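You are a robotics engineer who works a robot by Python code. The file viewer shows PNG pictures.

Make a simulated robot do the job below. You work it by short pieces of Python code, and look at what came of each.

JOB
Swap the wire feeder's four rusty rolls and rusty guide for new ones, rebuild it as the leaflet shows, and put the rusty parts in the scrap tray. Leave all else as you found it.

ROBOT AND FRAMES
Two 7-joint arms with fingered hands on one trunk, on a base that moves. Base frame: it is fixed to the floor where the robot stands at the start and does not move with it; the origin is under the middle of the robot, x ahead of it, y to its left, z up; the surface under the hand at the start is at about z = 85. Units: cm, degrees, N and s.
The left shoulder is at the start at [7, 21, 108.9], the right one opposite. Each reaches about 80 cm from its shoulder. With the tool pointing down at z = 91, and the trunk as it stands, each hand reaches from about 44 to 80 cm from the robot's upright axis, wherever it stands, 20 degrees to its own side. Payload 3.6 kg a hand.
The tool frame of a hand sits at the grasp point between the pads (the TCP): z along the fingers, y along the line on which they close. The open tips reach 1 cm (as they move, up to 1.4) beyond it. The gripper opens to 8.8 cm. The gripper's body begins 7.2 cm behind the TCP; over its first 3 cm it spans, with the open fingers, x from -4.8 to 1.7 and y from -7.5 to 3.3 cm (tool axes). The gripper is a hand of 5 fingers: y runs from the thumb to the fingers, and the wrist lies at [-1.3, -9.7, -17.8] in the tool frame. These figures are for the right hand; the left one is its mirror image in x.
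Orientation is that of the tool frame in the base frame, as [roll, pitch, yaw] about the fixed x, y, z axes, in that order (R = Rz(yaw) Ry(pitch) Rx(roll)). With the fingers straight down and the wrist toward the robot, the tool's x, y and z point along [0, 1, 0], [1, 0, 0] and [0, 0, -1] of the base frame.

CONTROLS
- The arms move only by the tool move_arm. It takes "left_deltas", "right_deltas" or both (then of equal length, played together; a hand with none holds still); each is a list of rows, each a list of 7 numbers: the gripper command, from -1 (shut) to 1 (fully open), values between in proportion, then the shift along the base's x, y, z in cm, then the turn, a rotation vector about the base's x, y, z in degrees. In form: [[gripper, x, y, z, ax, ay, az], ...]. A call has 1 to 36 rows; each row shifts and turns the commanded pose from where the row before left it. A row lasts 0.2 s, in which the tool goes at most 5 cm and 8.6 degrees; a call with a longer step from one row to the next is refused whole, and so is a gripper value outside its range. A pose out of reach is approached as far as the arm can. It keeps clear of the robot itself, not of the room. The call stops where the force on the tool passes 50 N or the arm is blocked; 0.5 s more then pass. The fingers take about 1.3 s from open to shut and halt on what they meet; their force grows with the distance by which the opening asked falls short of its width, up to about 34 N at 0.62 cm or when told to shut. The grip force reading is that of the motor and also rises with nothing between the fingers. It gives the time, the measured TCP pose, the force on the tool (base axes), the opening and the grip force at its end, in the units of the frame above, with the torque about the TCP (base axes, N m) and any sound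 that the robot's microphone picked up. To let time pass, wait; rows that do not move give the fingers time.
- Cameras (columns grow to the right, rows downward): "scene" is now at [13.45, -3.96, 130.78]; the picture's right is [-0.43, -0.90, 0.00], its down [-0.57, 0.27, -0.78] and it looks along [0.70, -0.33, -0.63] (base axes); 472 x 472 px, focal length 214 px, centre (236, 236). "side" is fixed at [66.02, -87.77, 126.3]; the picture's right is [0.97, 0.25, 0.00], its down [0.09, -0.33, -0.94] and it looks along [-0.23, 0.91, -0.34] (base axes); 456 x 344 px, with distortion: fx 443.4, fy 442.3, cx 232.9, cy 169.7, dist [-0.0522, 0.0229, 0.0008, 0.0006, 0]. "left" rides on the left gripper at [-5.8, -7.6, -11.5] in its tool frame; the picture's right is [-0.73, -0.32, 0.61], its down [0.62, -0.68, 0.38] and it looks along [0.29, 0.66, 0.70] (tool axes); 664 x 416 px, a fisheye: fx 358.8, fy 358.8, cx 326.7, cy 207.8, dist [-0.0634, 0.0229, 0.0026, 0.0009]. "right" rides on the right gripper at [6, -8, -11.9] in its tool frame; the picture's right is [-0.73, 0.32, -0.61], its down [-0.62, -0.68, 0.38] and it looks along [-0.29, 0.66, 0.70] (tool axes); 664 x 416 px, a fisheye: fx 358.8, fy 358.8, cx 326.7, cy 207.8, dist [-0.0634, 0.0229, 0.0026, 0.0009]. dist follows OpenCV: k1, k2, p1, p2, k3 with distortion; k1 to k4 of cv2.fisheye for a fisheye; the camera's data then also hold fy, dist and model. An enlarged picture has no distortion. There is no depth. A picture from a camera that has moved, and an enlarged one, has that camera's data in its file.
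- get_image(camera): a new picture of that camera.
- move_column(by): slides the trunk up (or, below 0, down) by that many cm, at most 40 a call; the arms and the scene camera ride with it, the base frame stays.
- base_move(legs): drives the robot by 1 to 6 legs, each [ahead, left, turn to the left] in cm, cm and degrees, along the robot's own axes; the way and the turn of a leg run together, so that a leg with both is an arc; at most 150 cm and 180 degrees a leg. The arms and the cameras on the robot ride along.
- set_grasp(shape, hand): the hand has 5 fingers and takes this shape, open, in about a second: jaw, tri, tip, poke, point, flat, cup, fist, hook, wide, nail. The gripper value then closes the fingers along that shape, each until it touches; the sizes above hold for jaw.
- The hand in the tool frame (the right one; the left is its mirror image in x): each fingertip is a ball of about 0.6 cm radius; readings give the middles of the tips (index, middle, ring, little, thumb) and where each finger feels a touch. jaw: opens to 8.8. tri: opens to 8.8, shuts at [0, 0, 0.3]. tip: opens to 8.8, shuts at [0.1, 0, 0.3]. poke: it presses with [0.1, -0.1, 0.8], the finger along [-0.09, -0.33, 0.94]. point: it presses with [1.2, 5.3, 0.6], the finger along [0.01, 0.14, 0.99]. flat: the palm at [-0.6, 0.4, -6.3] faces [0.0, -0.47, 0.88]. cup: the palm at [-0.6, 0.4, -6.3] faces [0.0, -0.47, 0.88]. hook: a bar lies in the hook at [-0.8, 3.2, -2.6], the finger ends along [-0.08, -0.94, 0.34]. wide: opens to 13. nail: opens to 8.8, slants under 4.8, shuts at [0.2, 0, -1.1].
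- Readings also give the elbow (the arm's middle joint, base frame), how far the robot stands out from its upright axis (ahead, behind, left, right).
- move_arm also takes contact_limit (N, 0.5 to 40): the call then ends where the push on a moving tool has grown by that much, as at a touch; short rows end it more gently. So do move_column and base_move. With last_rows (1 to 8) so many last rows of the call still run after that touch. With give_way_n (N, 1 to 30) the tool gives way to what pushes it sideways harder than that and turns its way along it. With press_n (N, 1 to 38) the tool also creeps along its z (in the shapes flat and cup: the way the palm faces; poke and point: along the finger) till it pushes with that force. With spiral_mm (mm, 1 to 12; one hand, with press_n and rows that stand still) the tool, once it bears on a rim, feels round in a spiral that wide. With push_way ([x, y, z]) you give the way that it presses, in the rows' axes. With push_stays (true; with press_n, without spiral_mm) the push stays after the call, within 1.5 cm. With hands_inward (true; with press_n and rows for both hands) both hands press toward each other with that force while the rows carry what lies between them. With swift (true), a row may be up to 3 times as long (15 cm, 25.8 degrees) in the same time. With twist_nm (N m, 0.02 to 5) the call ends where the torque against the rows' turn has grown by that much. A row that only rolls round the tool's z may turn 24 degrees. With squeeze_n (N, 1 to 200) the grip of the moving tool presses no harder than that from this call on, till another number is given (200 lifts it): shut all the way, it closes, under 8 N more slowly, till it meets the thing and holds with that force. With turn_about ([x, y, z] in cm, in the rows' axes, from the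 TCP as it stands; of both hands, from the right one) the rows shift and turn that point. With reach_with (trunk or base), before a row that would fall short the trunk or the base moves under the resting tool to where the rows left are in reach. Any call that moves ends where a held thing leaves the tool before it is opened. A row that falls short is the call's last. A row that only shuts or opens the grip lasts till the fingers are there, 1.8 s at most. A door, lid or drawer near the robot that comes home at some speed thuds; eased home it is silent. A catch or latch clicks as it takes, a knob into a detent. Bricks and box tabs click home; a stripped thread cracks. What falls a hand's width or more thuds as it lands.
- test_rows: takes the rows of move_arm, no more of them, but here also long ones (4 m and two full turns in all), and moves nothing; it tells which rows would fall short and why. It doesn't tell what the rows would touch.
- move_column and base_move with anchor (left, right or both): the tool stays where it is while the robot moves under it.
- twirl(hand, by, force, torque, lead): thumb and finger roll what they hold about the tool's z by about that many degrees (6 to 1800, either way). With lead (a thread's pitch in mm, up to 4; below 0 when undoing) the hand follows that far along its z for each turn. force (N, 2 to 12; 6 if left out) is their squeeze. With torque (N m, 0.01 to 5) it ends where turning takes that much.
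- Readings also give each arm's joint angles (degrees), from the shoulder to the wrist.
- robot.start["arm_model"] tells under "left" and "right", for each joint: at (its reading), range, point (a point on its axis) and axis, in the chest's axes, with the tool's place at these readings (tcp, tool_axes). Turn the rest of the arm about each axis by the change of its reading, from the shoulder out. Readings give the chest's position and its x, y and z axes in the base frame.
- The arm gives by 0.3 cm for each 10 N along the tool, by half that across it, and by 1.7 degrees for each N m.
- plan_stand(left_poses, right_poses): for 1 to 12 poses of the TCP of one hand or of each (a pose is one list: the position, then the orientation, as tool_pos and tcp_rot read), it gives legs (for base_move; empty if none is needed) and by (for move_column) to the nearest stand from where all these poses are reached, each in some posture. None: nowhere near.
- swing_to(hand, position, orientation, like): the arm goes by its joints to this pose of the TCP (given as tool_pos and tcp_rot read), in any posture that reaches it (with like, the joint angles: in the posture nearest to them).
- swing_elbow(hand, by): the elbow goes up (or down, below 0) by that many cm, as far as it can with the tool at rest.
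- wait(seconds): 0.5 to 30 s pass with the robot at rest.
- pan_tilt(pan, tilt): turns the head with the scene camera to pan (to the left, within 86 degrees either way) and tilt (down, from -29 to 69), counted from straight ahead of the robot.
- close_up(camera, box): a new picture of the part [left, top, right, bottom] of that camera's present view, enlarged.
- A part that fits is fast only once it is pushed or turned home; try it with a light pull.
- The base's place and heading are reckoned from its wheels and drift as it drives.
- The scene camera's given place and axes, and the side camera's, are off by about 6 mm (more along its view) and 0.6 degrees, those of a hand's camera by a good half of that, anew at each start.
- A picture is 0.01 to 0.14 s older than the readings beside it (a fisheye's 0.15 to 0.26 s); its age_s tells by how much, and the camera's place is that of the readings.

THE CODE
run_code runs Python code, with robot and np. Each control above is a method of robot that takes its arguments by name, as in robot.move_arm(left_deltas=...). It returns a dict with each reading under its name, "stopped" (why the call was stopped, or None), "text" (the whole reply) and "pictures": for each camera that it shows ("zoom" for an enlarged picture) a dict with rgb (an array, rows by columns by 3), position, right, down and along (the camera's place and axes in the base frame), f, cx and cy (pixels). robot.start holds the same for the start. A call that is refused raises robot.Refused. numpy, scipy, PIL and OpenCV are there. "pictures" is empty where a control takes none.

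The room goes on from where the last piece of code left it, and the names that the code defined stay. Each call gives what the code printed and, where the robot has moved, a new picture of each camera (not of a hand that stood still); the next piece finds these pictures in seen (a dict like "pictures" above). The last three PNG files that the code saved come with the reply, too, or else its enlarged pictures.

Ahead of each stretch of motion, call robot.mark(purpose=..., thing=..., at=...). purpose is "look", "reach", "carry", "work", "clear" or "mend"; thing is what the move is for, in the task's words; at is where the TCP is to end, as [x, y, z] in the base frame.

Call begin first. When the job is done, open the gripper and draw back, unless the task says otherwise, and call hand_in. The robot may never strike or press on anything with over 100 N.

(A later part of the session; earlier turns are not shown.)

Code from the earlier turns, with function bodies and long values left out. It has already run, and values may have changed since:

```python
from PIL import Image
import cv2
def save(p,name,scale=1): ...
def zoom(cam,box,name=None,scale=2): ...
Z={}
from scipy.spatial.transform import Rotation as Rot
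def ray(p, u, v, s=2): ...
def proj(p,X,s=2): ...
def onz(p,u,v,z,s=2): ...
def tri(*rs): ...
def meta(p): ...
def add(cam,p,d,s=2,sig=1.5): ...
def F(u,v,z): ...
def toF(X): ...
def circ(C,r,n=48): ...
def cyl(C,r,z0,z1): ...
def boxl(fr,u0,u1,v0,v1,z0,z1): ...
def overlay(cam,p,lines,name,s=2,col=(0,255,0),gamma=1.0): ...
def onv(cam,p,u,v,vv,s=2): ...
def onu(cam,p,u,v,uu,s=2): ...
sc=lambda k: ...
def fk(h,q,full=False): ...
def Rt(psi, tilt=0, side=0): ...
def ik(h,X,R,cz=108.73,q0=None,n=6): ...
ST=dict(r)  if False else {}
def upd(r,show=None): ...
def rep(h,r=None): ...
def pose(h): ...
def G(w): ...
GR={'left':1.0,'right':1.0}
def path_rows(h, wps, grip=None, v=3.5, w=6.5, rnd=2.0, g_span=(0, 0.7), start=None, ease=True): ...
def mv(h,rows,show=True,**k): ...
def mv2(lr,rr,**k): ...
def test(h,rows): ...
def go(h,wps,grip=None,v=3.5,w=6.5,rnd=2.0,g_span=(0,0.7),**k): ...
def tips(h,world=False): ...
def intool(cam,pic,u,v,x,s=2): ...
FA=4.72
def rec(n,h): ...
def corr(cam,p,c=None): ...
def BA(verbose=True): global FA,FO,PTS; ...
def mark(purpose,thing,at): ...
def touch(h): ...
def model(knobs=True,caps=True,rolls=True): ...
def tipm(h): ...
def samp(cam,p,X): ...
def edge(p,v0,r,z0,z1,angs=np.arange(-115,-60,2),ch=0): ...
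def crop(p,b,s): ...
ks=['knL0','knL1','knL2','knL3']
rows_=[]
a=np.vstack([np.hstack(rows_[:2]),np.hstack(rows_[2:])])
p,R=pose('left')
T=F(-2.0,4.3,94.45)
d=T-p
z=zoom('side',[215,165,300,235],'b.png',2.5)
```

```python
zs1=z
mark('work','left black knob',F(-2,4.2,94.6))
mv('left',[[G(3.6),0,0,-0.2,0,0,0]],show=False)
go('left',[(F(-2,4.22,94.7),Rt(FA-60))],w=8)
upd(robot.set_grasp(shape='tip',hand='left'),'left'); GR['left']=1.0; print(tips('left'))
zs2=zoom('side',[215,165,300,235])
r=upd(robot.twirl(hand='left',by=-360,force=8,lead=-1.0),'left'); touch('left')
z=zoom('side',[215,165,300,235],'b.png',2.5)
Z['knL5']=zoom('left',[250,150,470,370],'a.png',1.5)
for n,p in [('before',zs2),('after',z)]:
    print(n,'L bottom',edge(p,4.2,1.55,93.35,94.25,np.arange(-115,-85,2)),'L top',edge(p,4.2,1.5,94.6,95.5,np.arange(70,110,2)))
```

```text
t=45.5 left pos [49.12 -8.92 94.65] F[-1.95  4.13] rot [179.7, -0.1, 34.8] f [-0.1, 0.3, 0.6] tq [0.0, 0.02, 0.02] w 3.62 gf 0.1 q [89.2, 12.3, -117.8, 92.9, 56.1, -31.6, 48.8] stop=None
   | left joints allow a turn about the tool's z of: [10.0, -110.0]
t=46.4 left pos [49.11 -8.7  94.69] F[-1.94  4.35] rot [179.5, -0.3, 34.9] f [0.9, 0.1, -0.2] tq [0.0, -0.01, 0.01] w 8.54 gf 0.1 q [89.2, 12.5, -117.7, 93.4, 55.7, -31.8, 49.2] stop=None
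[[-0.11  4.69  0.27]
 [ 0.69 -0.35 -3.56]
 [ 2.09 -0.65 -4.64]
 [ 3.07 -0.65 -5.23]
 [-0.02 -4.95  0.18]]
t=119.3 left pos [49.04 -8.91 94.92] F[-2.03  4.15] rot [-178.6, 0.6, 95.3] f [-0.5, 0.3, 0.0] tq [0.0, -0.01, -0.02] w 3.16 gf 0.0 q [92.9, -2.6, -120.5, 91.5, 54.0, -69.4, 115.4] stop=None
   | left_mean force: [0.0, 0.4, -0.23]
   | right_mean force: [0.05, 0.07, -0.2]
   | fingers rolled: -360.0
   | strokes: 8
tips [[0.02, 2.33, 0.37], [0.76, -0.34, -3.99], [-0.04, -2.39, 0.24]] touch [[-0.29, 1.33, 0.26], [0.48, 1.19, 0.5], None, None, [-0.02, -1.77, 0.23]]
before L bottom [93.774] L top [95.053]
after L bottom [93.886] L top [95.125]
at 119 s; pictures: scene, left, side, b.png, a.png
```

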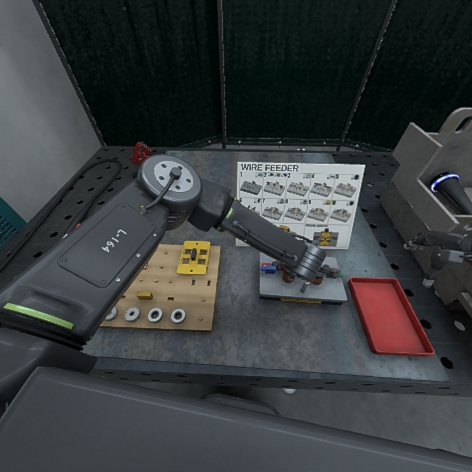

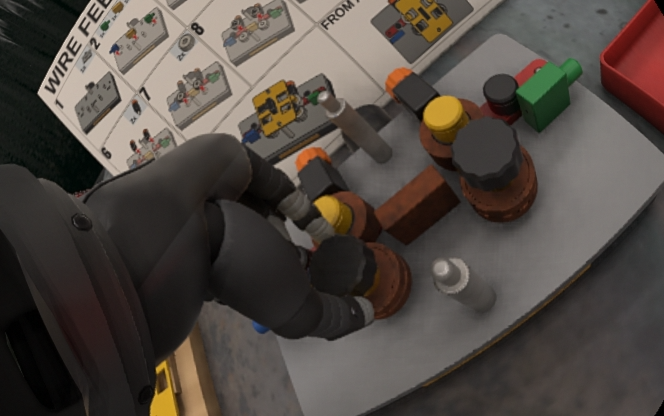

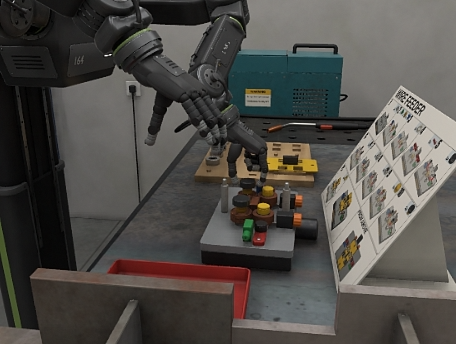

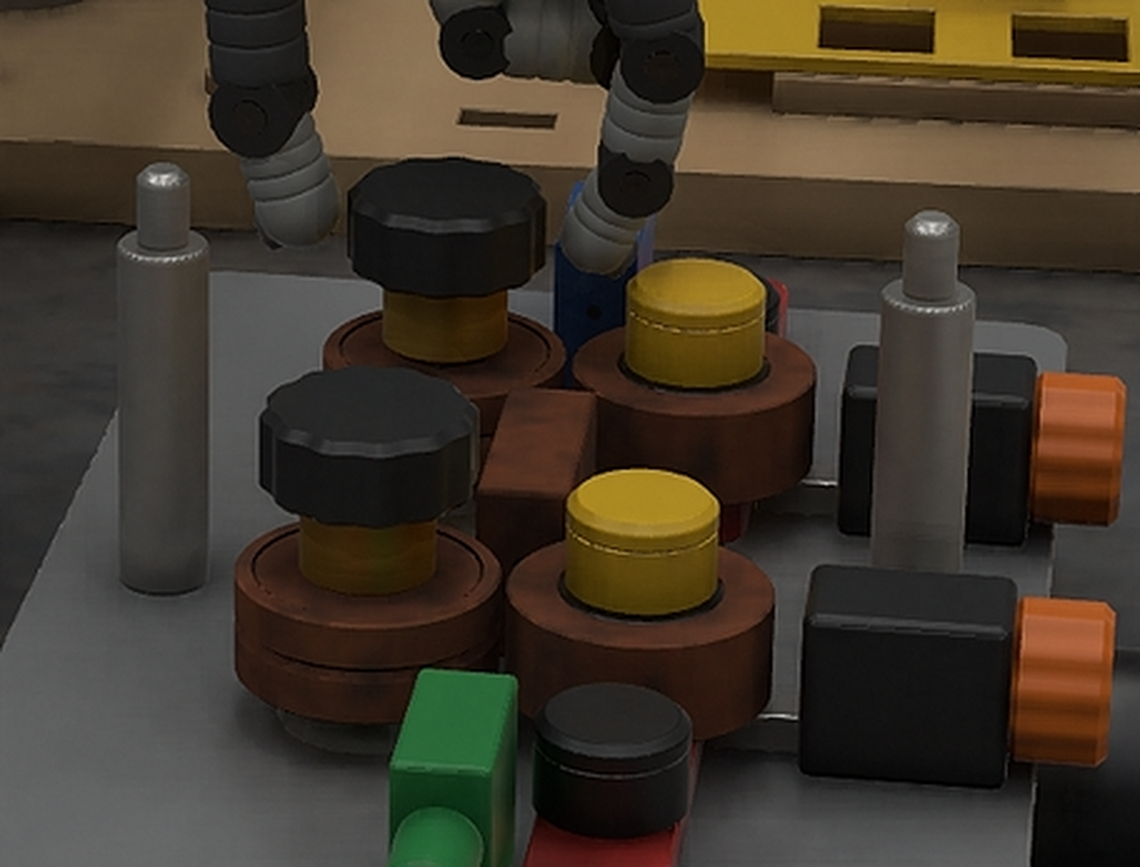

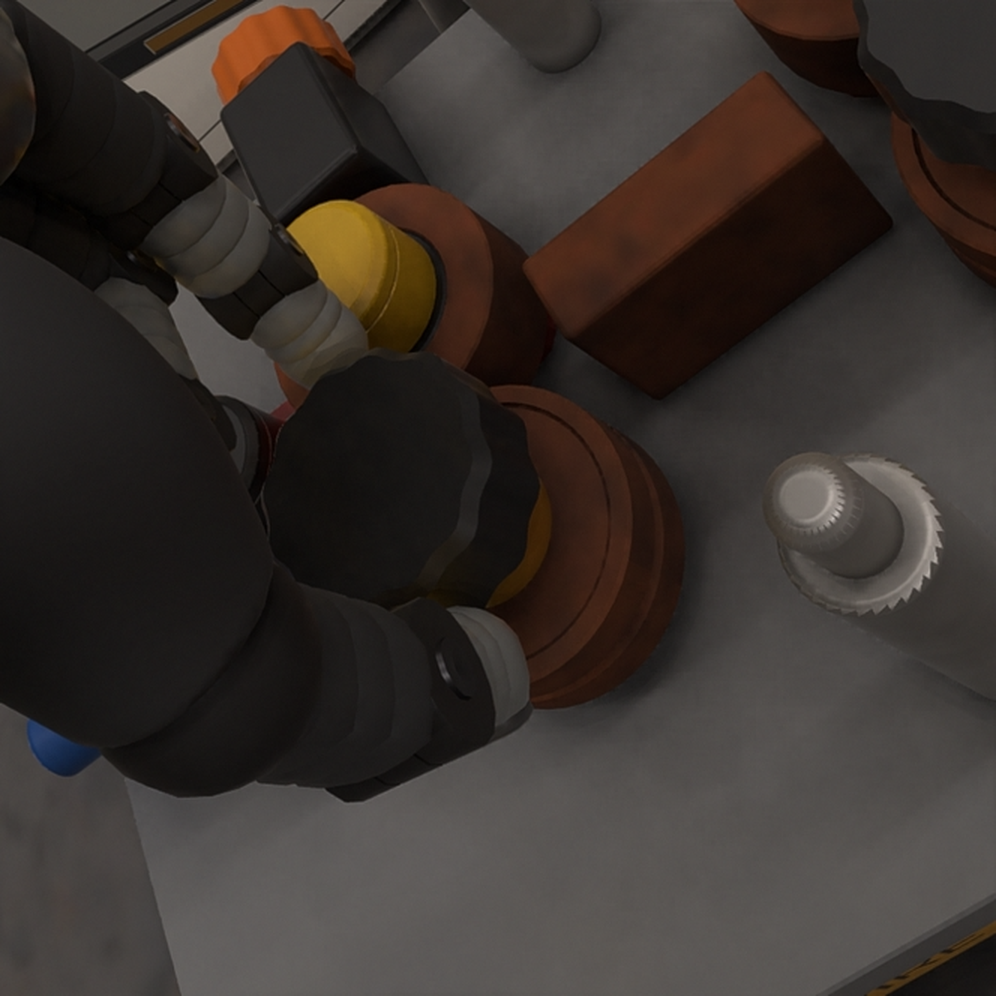

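```python
def touch(h): print('tips',tips(h)[[0,1,4]].tolist(),'touch',ST.get(h+'_touch'))
def upd(r,show=None):
    for k in list(ST):
        if k.endswith('_touch') or k.endswith('_mean force'): ST.pop(k)
    ST.update({k:v for k,v in r.items() if k not in('pictures',)})
    if show: rep(show,r)
    return r
def psi(h): 
    y=pose(h)[1].apply([0,1,0]); return np.degrees(np.arctan2(y[1],y[0]))
def spin_rows(h,g,ang,step,T=None):
    n=int(np.ceil(abs(ang)/step))+1; wt=np.ones(n); wt[0]=wt[-1]=0.5; wt/=wt.sum()
    return [[g,0,0,0,0,0,float(ang*w)] for w in wt]
def square(h,T,g):
    # one small row that sets the tool upright at T
    p,R=pose(h); e=np.degrees((Rt(psi(h))*R.inv()).as_rotvec())
    return [[g,*map(float,np.array(T)-p),*map(float,e)]]
upd(robot.set_grasp(shape='tri',hand='left')); GR['left']=1.0
KW=G(3.7)
rows=[[KW,0,0,0,0,0,0]]+square('left',F(-2,4.2,94.75),KW)+spin_rows('left',KW,FA-130-psi('left'),16)
test('left',rows+spin_rows('left',KW,138,14))
mv('left',rows)
z=zoom('side',[205,150,310,235],'b.png',2.5)
```

```text
TEST 23 every row is in reach
left fingertips at the last pose, as now bent (base frame): [[54.5, -8.3, 94.1], [54.6, -6.8, 94.1], [48.4, -6.8, 99.0], [48.1, -5.8, 99.5], [44.5, -9.8, 94.3]]
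t=124.5 left pos [49.51 -8.74 94.36] F[-1.55  4.28] rot [-179.7, 0.2, -35.2] f [-0.4, -0.2, 0.3] tq [-0.01, -0.03, 0.0] w 3.54 gf 0.0 q [76.0, 2.3, -97.4, 54.1, 120.9, -67.5, -84.1] stop=None
   | left joints allow a turn about the tool's z of: [20.0, -40.0]
at 125 s; pictures: scene, left, side, b.png
```

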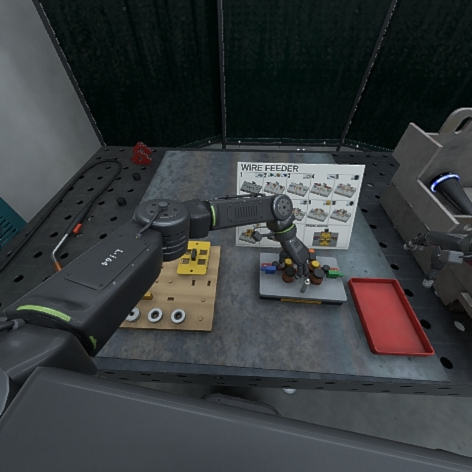

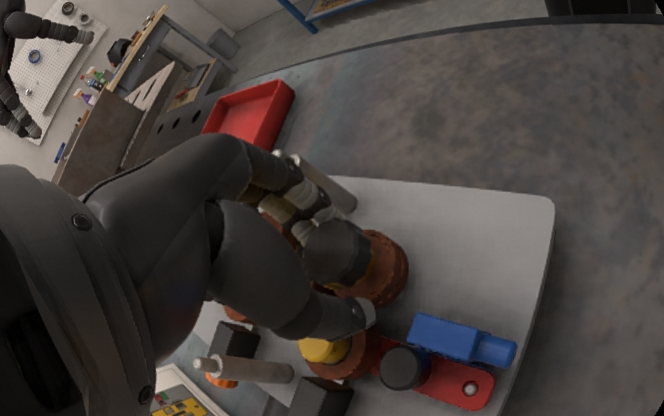

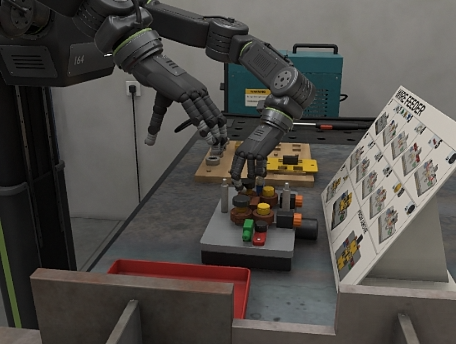

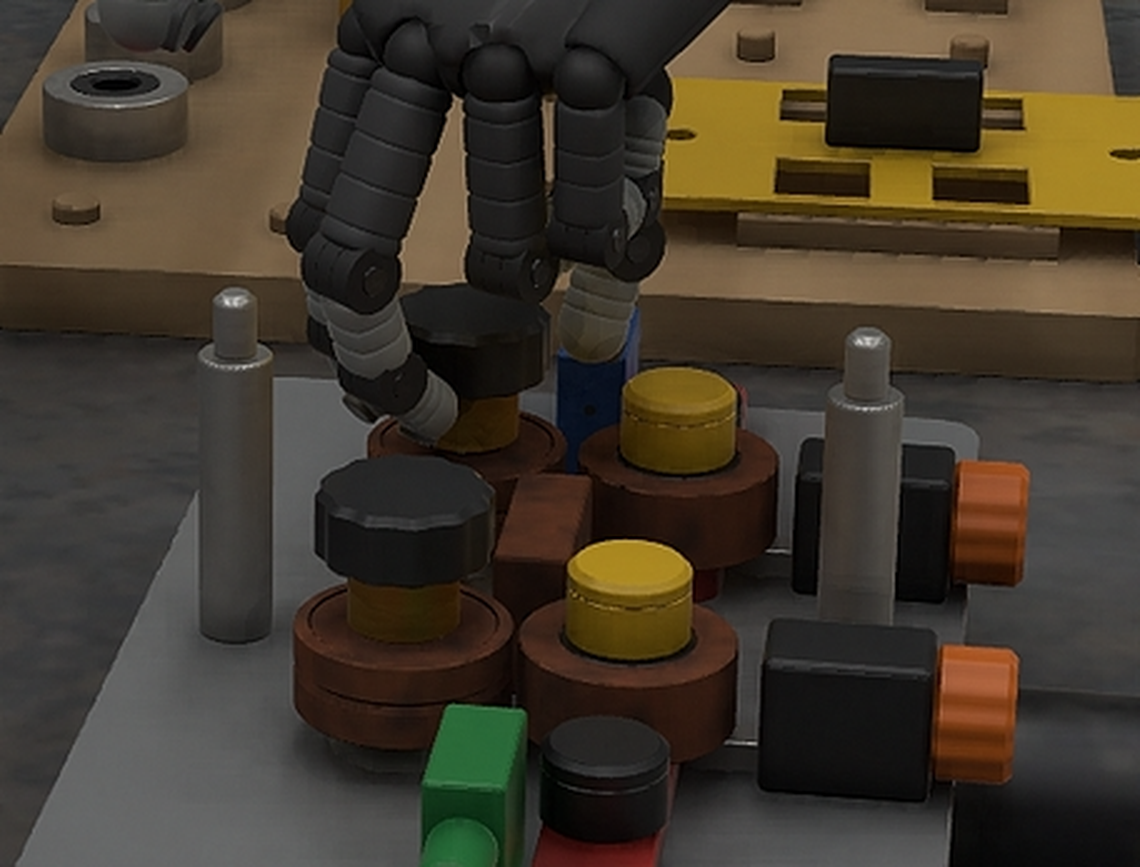

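```python
import re,ast
def cmd_off(h):
    t=robot.test_rows(**{h+'_deltas':[[GR[h],0,0,0,0,0,0]]})['text']
    m=re.search(h+r" fingertips at the last pose.*?: (\[\[.*?\]\])",t)
    a=np.array(ast.literal_eval(m.group(1)))
    return a-tips(h,True)
print(cmd_off('left'))
r=upd(robot.get_image(camera='left')) if False else None
print(ST['chest position'],ST['chest axes'],ST['robot x, y, heading'])
Z['k6']=zoom('left',[250,150,470,370]); overlay('left',Z['k6'],model()+tipm('left'),'a.png',1.5,gamma=0.7)
```

```text
[[-0.02 -0.03 -0.06]
 [-0.17  0.   -0.11]
 [-0.09 -0.06  0.  ]
 [-0.03 -0.    0.02]
 [-0.05  0.01 -0.01]]
[0.45, -0.35, 127.78] [[1.0, 0.0001, -0.0027], [0.0, 1.0, 0.0016], [0.0027, -0.0016, 1.0]] [0.25, 0.21, 0.4]
at 125 s; pictures: scene, side, a.png
```

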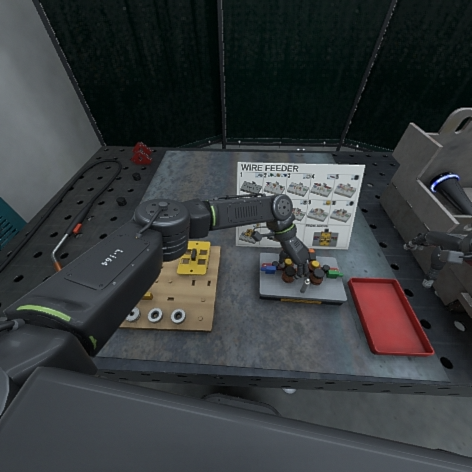

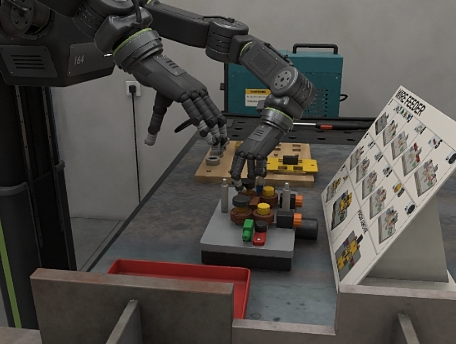

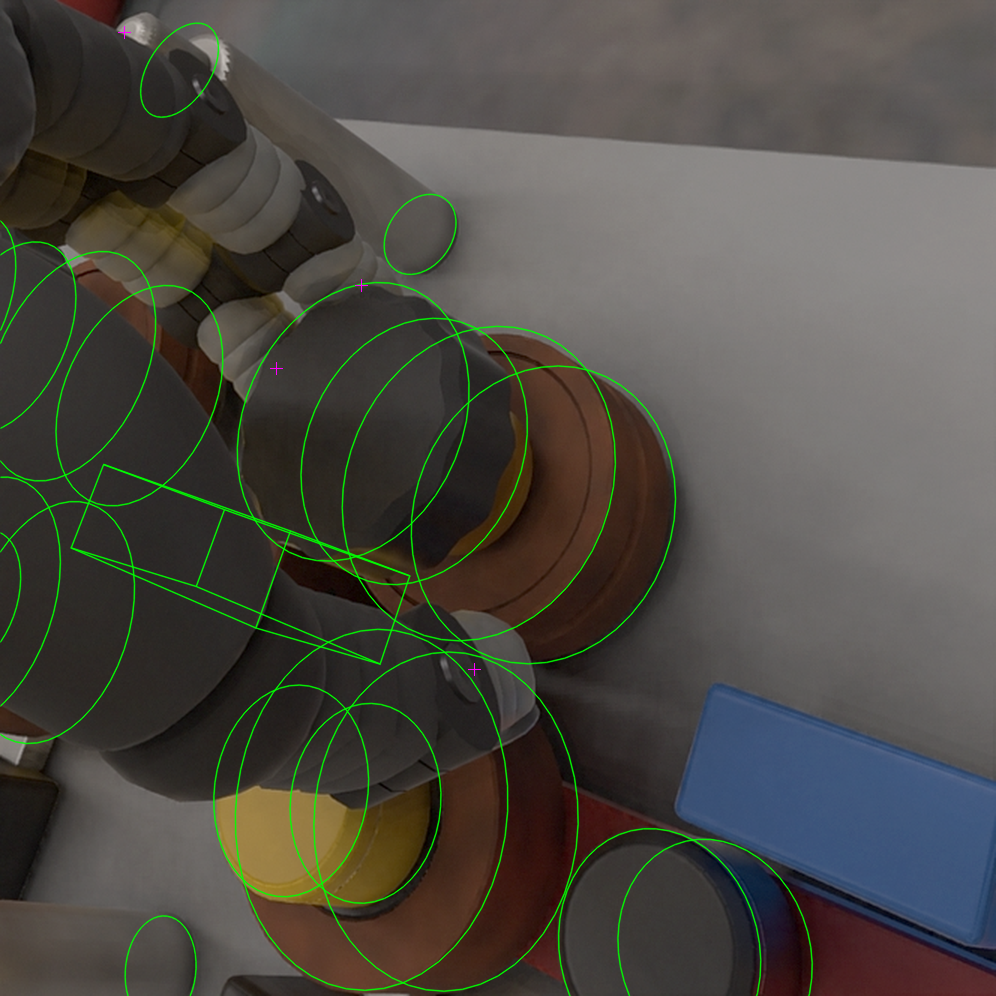

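```python
def cpose(h):
    p,R=pose(h); o=cmd_off(h); A=R.apply(tips(h)); B=A+o
    # small rigid fit with a weak prior on the turn
    J=[];y=[]
    for a,d in zip(A,o):
        J.append(np.hstack([np.eye(3),-np.array([[0,-a[2],a[1]],[a[2],0,-a[0]],[-a[1],a[0],0]])])); y.append(d)
    J.append(np.hstack([np.zeros((3,3)),np.eye(3)*8])); y.append(np.zeros(3))
    s=np.linalg.lstsq(np.vstack(J),np.concatenate(y),rcond=None)[0]
    return p+s[:3],Rot.from_rotvec(s[3:])*R
def short(h,tag=''):
    p=pose(h)[0]; print(f"{tag} t={ST['clock']} F{toF(p)} psi {psi(h)-FA:.1f} rp {ST[h+'_tcp_rot'][:2]} f {ST[h+'_wrist_force']} tq {ST[h+'_wrist_torque']} w {ST[h+'_width']} gf {ST[h+'_finger_force']} stop {ST['stopped']}")
    known=('clock','left_','right_','trunk travel','robot x','stands out','chest','head pan','left joints','right joints','stopped in')
    for l in ST['text'].split('\n'):
        if not l.startswith(known): print('   |',l)
def sq(h,T,g,cmd=True):
    p,R=cpose(h) if cmd else pose(h); y=R.apply([0,1,0]); a=np.degrees(np.arctan2(y[1],y[0]))
    return [[g,*map(float,np.array(T)-p),*map(float,np.degrees((Rt(a)*R.inv()).as_rotvec()))]]
mv('left',sq('left',F(-2,4.2,94.85),KW)+[[KW,0,0,0,0,0,0],[-1,0,0,0,0,0,0]],squeeze_n=12,show=False); short('left','grip'); touch('left')
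mv('left',spin_rows('left',-1,132,13),press_n=2.5,push_way=[0,0,1],twist_nm=0.3,show=False); short('left','turn'); touch('left')
TURN={'L':91+360+psi('left')-FA+130}
z=zoom('side',[215,165,300,235],'b.png',2.5); print('L bottom',edge(z,4.2,1.55,93.55,94.45,np.arange(-115,-85,2)))
```

```text
grip t=126.6 F[-2.05  4.26 94.79] psi -130.2 rp [-180.0, 0.0] f [-1.1, -2.3, 0.0] tq [-0.04, -0.01, -0.02] w 2.38 gf 12.2 stop None
tips [[-0.71, 1.89, 0.41], [0.85, 1.81, 0.3], [-0.05, -1.77, 0.16]] touch [[-0.71, 1.37, 0.48], [0.59, 1.4, 0.26], None, None, [-0.09, -1.39, 0.22]]
turn t=129.7 F[-2.03  4.29 94.95] psi 2.1 rp [180.0, 0.1] f [-3.4, 0.7, -1.6] tq [-0.05, 0.03, -0.01] w 2.17 gf 11.7 stop None
tips [[-0.71, 1.72, 0.3], [0.77, 1.62, 0.28], [0.05, -2.02, 0.28]] touch [[-0.64, 1.32, 0.41], [0.6, 1.2, 0.32], None, None, [0.04, -1.61, 0.29]]
L bottom [93.932]
at 130 s; pictures: scene, left, side, b.png
```

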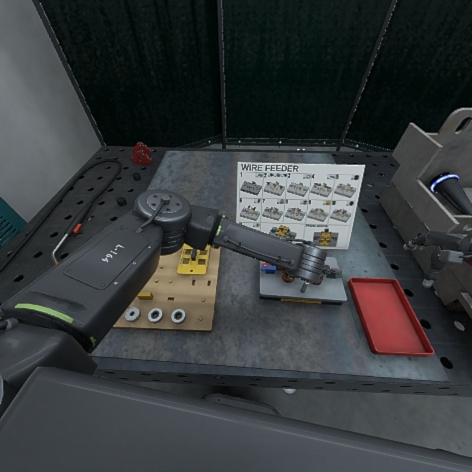

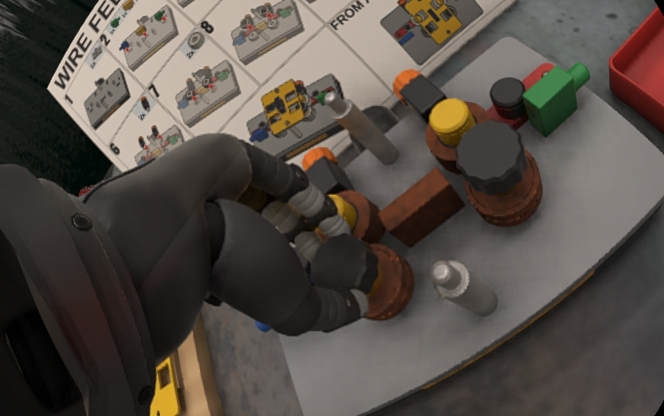

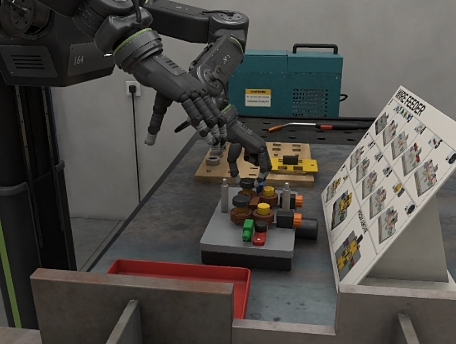

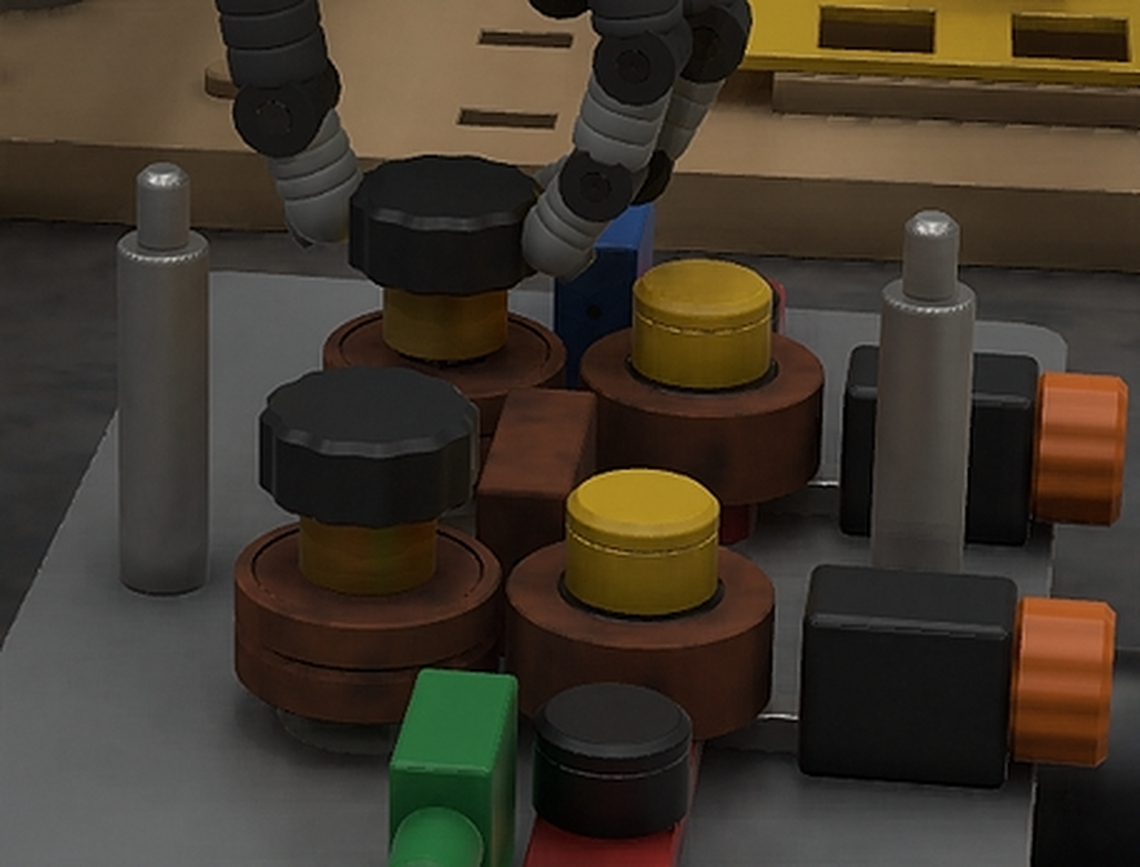

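```python
def unscrew(h,key,v0,a0,a1,nmax):
    for i in range(nmax):
        zk=94.72+0.12*TURN[key]/360
        mv(h,[[KW,0,0,0,0,0,0]],show=False)
        rows=spin_rows(h,KW,FA+a0-psi(h),18); c=sq(h,F(-2,v0,zk),KW)[0]
        mv(h,[c]+rows+[[KW,0,0,0,0,0,0],[-1,0,0,0,0,0,0]],squeeze_n=12,show=False); short(h,'grip')
        z0=pose(h)[0][2]; s0=psi(h)
        if ST['stopped'] or not 1.7<ST[h+'_width']<2.9: print('odd grip'); return False
        mv(h,spin_rows(h,-1,a1-a0,13),press_n=2.5,push_way=[0,0,1],twist_nm=0.3,show=False); short(h,'turn')
        TURN[key]+=psi(h)-s0; print('   total',TURN[key])
        if pose(h)[0][2]-z0>0.5: print('free'); return True
        if ST['stopped']: return False
    return False
ok=unscrew('left','L',4.2,-130,2,4); touch('left')
z=zoom('side',[215,160,300,230],'b.png',2.5); print('L bottom',edge(z,4.2,1.55,93.7,94.6,np.arange(-115,-85,2)))
```

```text
grip t=135.3 F[-1.92  4.18 94.88] psi -129.8 rp [179.6, -0.1] f [-0.6, -2.3, -1.2] tq [0.0, 0.04, 0.03] w 2.51 gf 10.1 stop None
turn t=138.2 F[-1.94  4.19 95.01] psi 1.6 rp [179.9, 0.3] f [-5.6, 1.5, 0.3] tq [0.03, 0.04, -0.06] w 2.27 gf 12.4 stop None
   total 714.5492659238231
grip t=144.4 F[-2.04  4.14 94.96] psi -130.0 rp [-180.0, -0.2] f [0.2, -1.8, 0.2] tq [-0.02, 0.01, 0.02] w 2.44 gf 12.5 stop None
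turn t=147.5 F[-2.09  4.31 95.08] psi 2.2 rp [-179.8, -0.5] f [-4.1, 2.1, -2.7] tq [-0.02, 0.01, -0.03] w 2.39 gf 11.7 stop None
   total 846.751011238011
grip t=154.2 F[-1.99  4.06 95.02] psi -130.2 rp [-179.8, -0.1] f [-0.3, -2.7, -0.2] tq [-0.01, 0.0, -0.02] w 2.34 gf 11.9 stop None
turn t=157.1 F[-1.99  4.2  95.09] psi 1.7 rp [-179.8, 0.0] f [-3.5, 2.1, -1.5] tq [-0.01, 0.0, -0.04] w 2.18 gf 11.9 stop None
   total 978.65066217092
grip t=163.1 F[-1.97  4.07 95.1 ] psi -129.7 rp [179.6, 0.3] f [-1.8, -2.2, -0.1] tq [-0.02, 0.0, 0.01] w 2.37 gf 11.8 stop None
turn t=166.0 F[-2.    4.36 95.16] psi 2.0 rp [179.9, 0.4] f [-3.2, 2.0, -1.7] tq [0.0, -0.01, -0.02] w 2.31 gf 11.8 stop None
   total 1110.4492658781005
tips [[-0.77, 1.71, 0.4], [0.73, 1.61, 0.22], [0.07, -1.95, 0.17]] touch [[-0.67, 1.26, 0.37], [0.68, 1.18, 0.23], None, None, [0.13, -1.63, 0.19]]
L bottom [94.112]
at 166 s; pictures: scene, side, b.png
```

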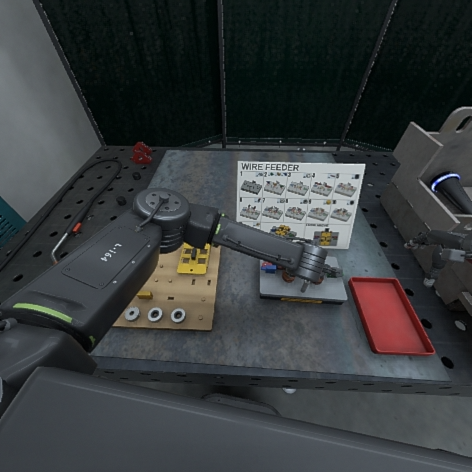

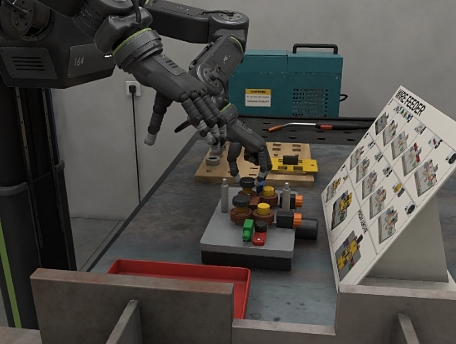

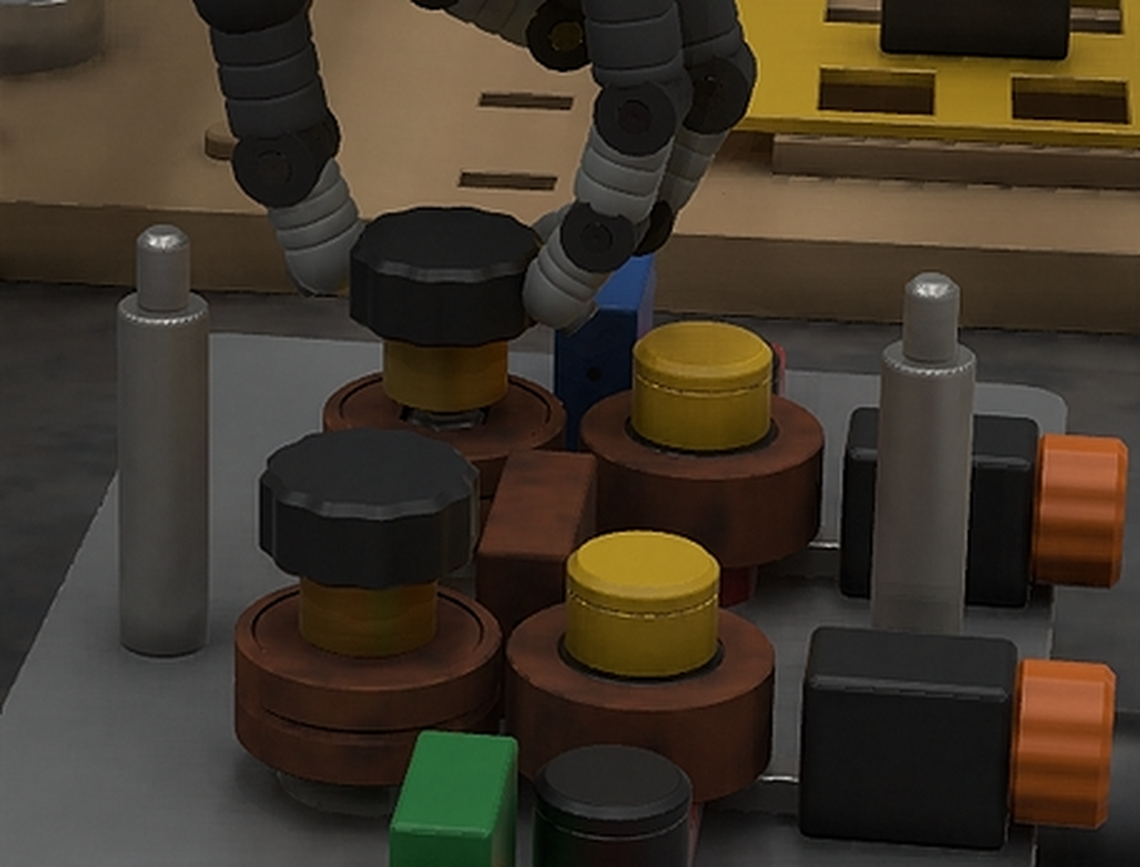

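```python
ok=unscrew('left','L',4.2,-130,2,5); touch('left')
z=zoom('side',[215,160,300,230],'b.png',2.5); print('L bottom',edge(z,4.2,1.55,93.9,94.8,np.arange(-115,-85,2)))
Z['knL7']=zoom('left',[250,150,470,370],'a.png',1.5)
```

```text
grip t=172.5 F[-1.97  4.25 95.17] psi -130.1 rp [179.7, 0.0] f [-0.4, -2.4, 0.5] tq [-0.02, 0.0, 0.05] w 2.34 gf 11.2 stop None
turn t=175.5 F[-2.06  4.21 95.13] psi 2.0 rp [179.7, 0.1] f [-4.5, 0.1, -0.8] tq [0.01, 0.0, -0.05] w 2.26 gf 12.1 stop None
   total 1242.5497894813952
grip t=181.1 F[-2.1   4.03 95.08] psi -130.1 rp [-179.7, 0.3] f [-1.1, -2.6, 0.2] tq [-0.03, 0.05, 0.0] w 2.36 gf 9.9 stop None
turn t=184.1 F[-2.09  4.29 95.18] psi 1.7 rp [-179.6, 0.1] f [-3.7, 3.9, -1.9] tq [0.02, 0.03, -0.08] w 2.2 gf 11.9 stop None
   total 1374.3506621422105
grip t=190.1 F[-2.01  4.1  95.15] psi -129.9 rp [-180.0, 0.0] f [-1.2, -1.7, -0.3] tq [-0.02, 0.01, 0.0] w 2.37 gf 11.8 stop None
turn t=193.0 F[-2.14  4.18 95.54] psi 2.3 rp [-179.9, -0.3] f [-1.7, 1.1, -0.6] tq [0.03, 0.03, 0.0] w 2.39 gf 11.9 stop None
   total 1506.5511857391252
grip t=198.6 F[-2.07  4.15 95.19] psi -130.0 rp [179.9, 0.2] f [-0.7, -1.1, 0.1] tq [0.04, 0.01, 0.01] w 2.46 gf 7.9 stop None
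turn t=201.6 F[-2.03  4.34 96.12] psi 1.9 rp [-179.7, 0.0] f [0.1, -0.2, -0.4] tq [-0.04, 0.03, 0.02] w 2.46 gf 8.6 stop None
   total 1638.4508366736293
free
tips [[-0.67, 1.81, 0.37], [0.74, 1.71, 0.29], [-0.11, -1.96, 0.2]] touch [[-0.62, 1.52, 0.36], [0.48, 1.42, 0.29], None, None, [0.05, -1.56, 0.27]]
L bottom [94.013, 94.769]
at 202 s; pictures: scene, left, side, b.png, a.png
```

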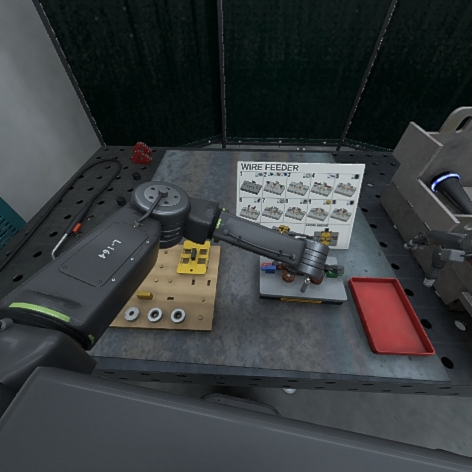

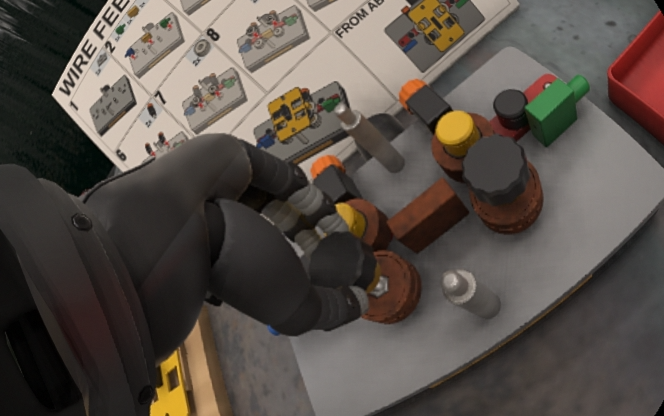

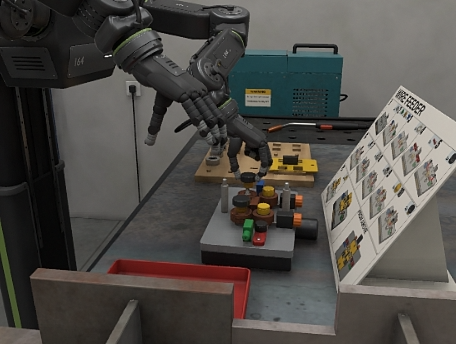

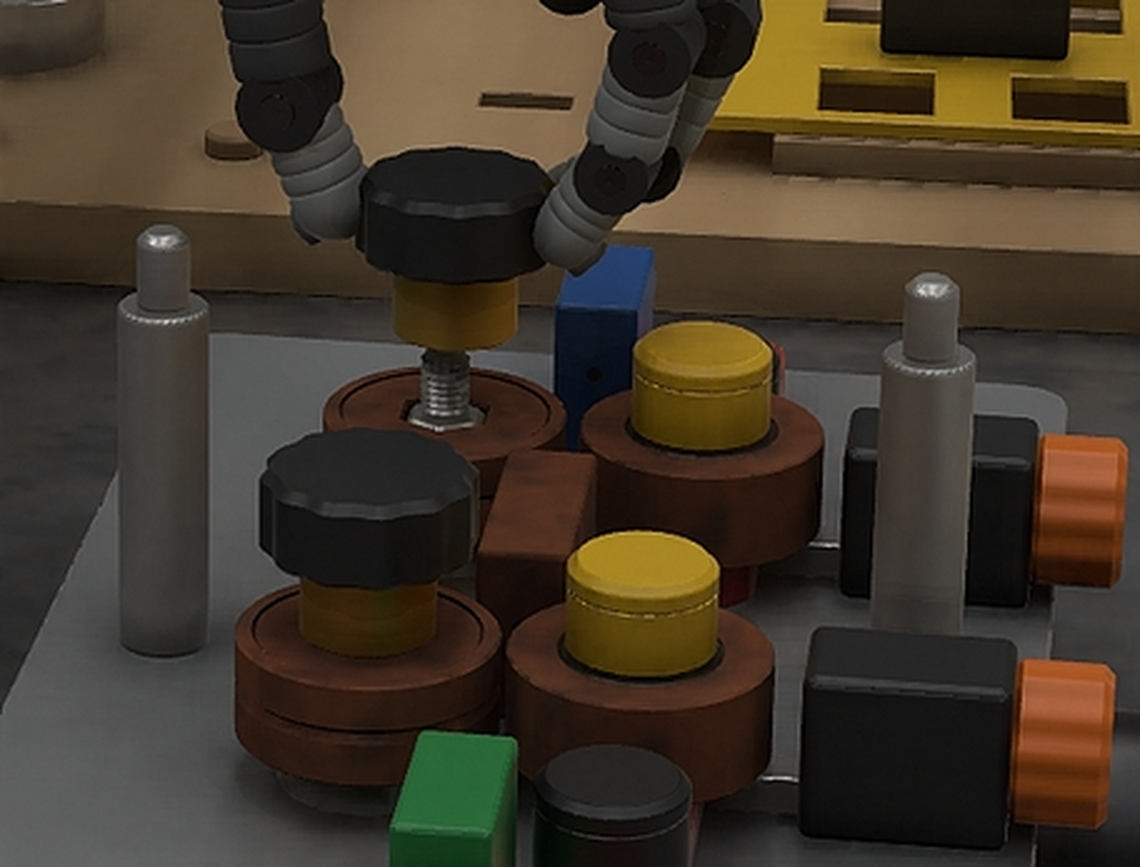

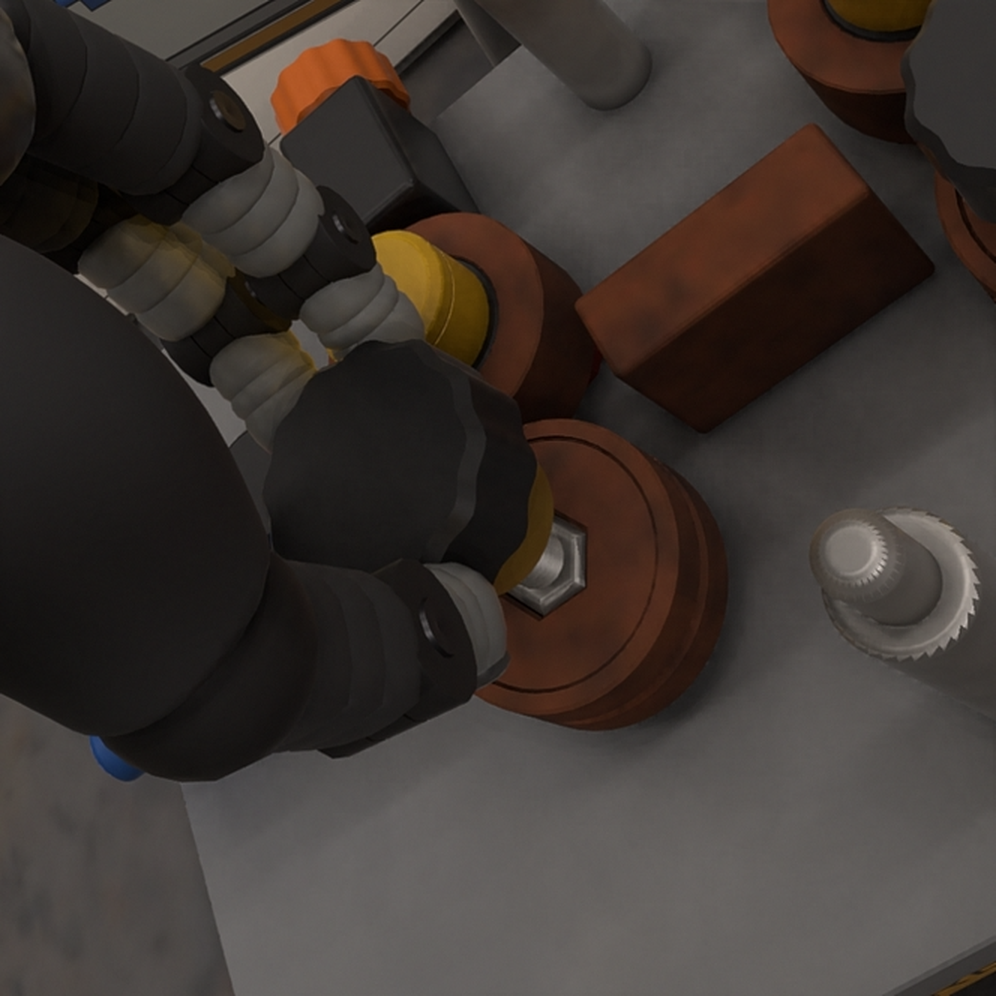

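```python
def go(h,wps,grip=None,v=3.5,w=6.5,rnd=2.0,g_span=(0,0.7),cmd=True,show=False,tag='go',**k):
    r=mv(h,path_rows(h,wps,grip,v,w,rnd,g_span,start=cpose(h) if cmd else None),show=show,**k)
    if not show: short(h,tag)
    return r
def down(h,dist,lim=2.5,step=0.2,tag='down'):
    n=int(np.ceil(dist/step)); r=mv(h,[[GR[h],0,0,-dist/n,0,0,0]]*n,contact_limit=lim,show=False); short(h,tag); return r
def xyz(P,z): return np.array([P[0],P[1],z],float)
PK={'knobL':np.array([43.0,5.5,0]),'capL':np.array([36.5,1.5,0])}
mark('carry','left black knob',xyz(PK['knobL'],87.6))
go('left',[(F(-2,4.4,99.5),None),(xyz(PK['knobL'],97),Rt(FA-60)),(xyz(PK['knobL'],88.6),None)],rnd=1.8)
down('left',2.0); touch('left')
Z['pk0']=zoom('left',[250,150,470,370],'a.png',1.5)
z=zoom('side',[200,165,300,235],'b.png',2.5)
```

```text
go t=205.2 F[-6.73 18.92 88.71] psi -59.9 rp [179.9, 0.0] f [-0.5, 0.1, -0.3] tq [-0.01, -0.02, 0.02] w 2.4 gf 8.2 stop None
down t=207.2 F[-6.84 18.97 87.73] psi -59.9 rp [179.9, 0.0] f [0.1, 0.7, 0.6] tq [0.0, -0.01, 0.02] w 2.58 gf 10.5 stop stopped in row 8 (left hand): the force on the tool changed by as much as was asked; the commanded pose now lies on the row's line, as far along as the tool got
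tips [[-0.67, 1.81, 0.37], [0.7, 1.84, 0.25], [0.17, -1.88, 0.23]] touch [[-0.47, 1.56, 0.33], [0.47, 1.49, 0.28], None, None, [0.06, -1.5, 0.19]]
at 207 s; pictures: scene, left, side, a.png, b.png
```

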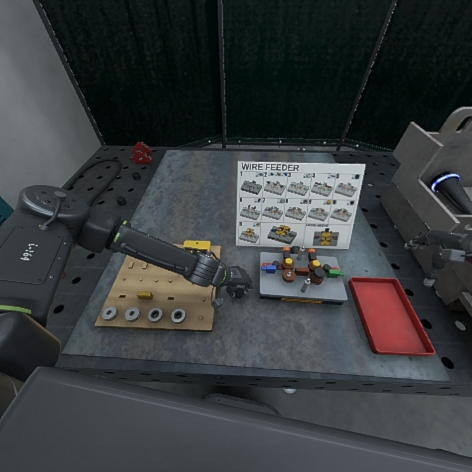

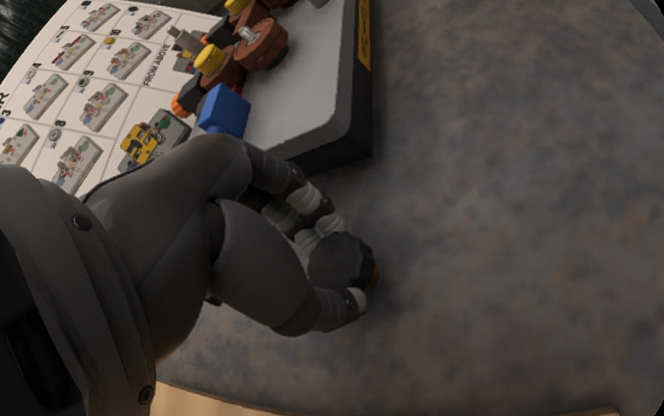

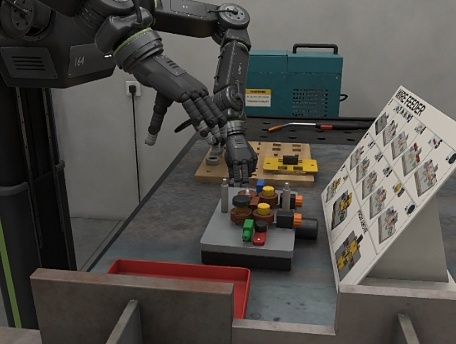

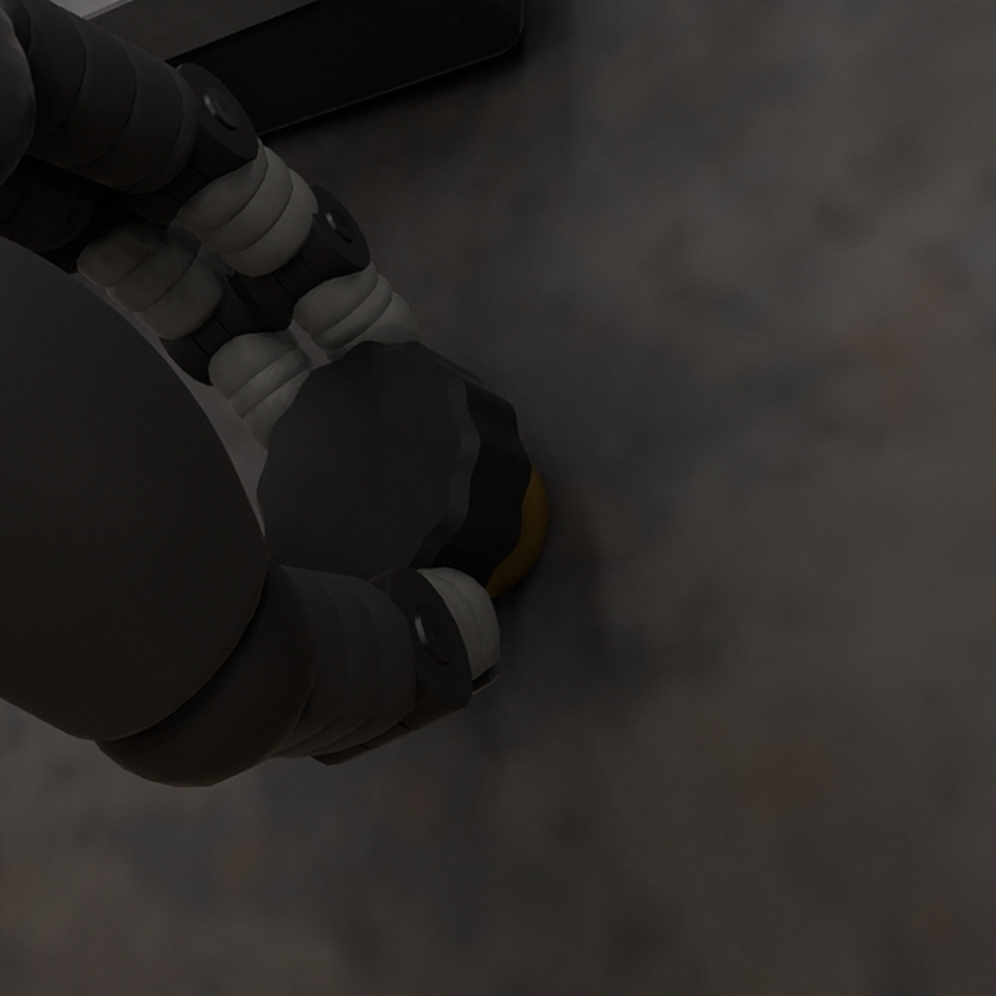

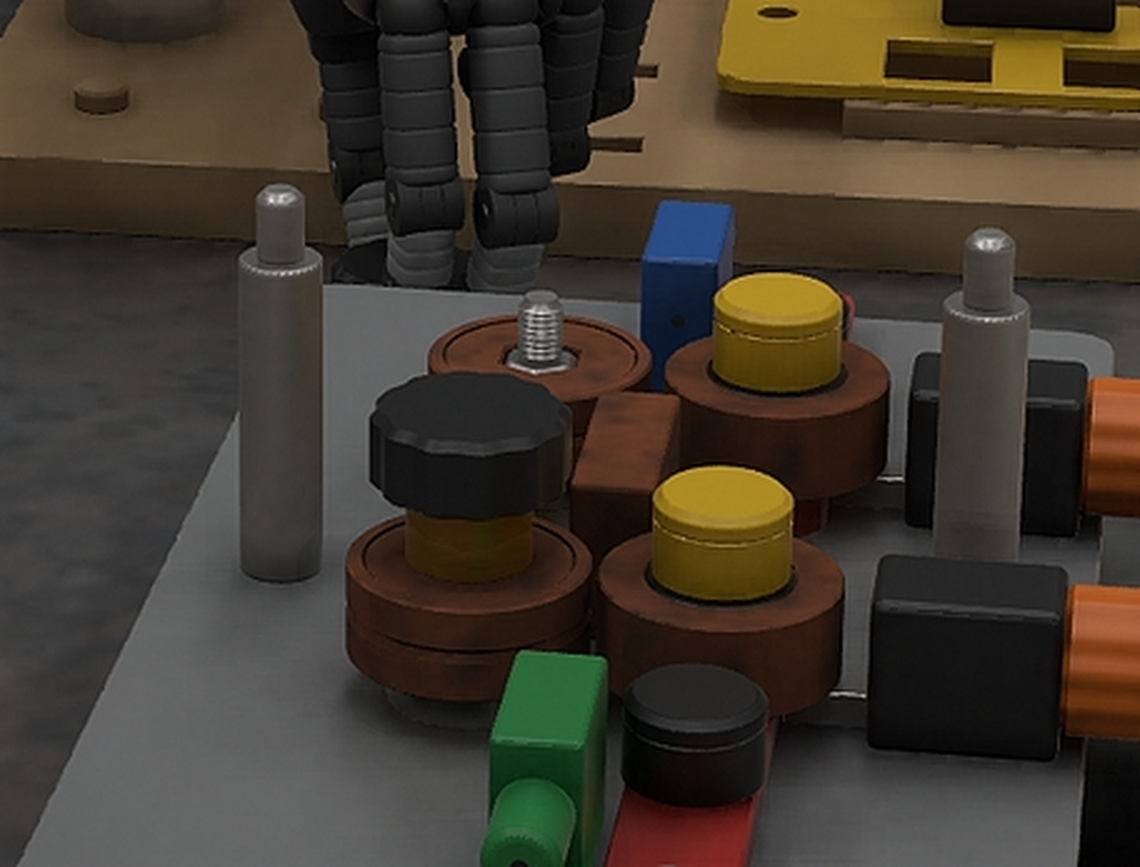

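```python
rec('knobL_park','left')
mark('clear','left black knob',xyz(PK['knobL'],92))
mv('left',[[G(3.6),0,0,0,0,0,0]],show=False)
p=pose('left')[0]; T=F(2.1,4.2,93.45)
mark('reach','left yellow cap',T)
go('left',[(p+[0,0,7.5],None),(F(1,7,98.5),None),(F(2.1,4.2,97.5),Rt(FA-60)),(T,None)],G(2.7),g_span=(0.35,0.7),rnd=1.5)
mv('left',[[-1,0,0,0,0,0,0]]*2,squeeze_n=20,show=False); short('left','grip'); touch('left')
Z['capL0']=zoom('left',[250,150,470,370],'a.png',1.5)
z=zoom('side',[215,165,300,235],'b.png',2.5)
```

```text
go t=211.6 F[ 2.14  4.26 93.53] psi -60.0 rp [180.0, -0.3] f [1.4, -0.5, 0.1] tq [-0.01, 0.02, -0.03] w 2.61 gf 0.1 stop None
grip t=213.0 F[ 2.18  4.29 93.52] psi -60.0 rp [180.0, -0.4] f [0.6, 0.7, -0.4] tq [-0.01, 0.0, 0.01] w 0.99 gf 14.2 stop None
tips [[-0.87, 1.11, 0.37], [0.73, 0.92, 0.26], [0.12, -1.52, 0.32]] touch [[-0.7, 0.95, 0.39], [0.31, 0.66, 0.53], None, None, [-0.1, -1.25, 0.28]]
at 213 s; pictures: scene, left, side, a.png, b.png
```

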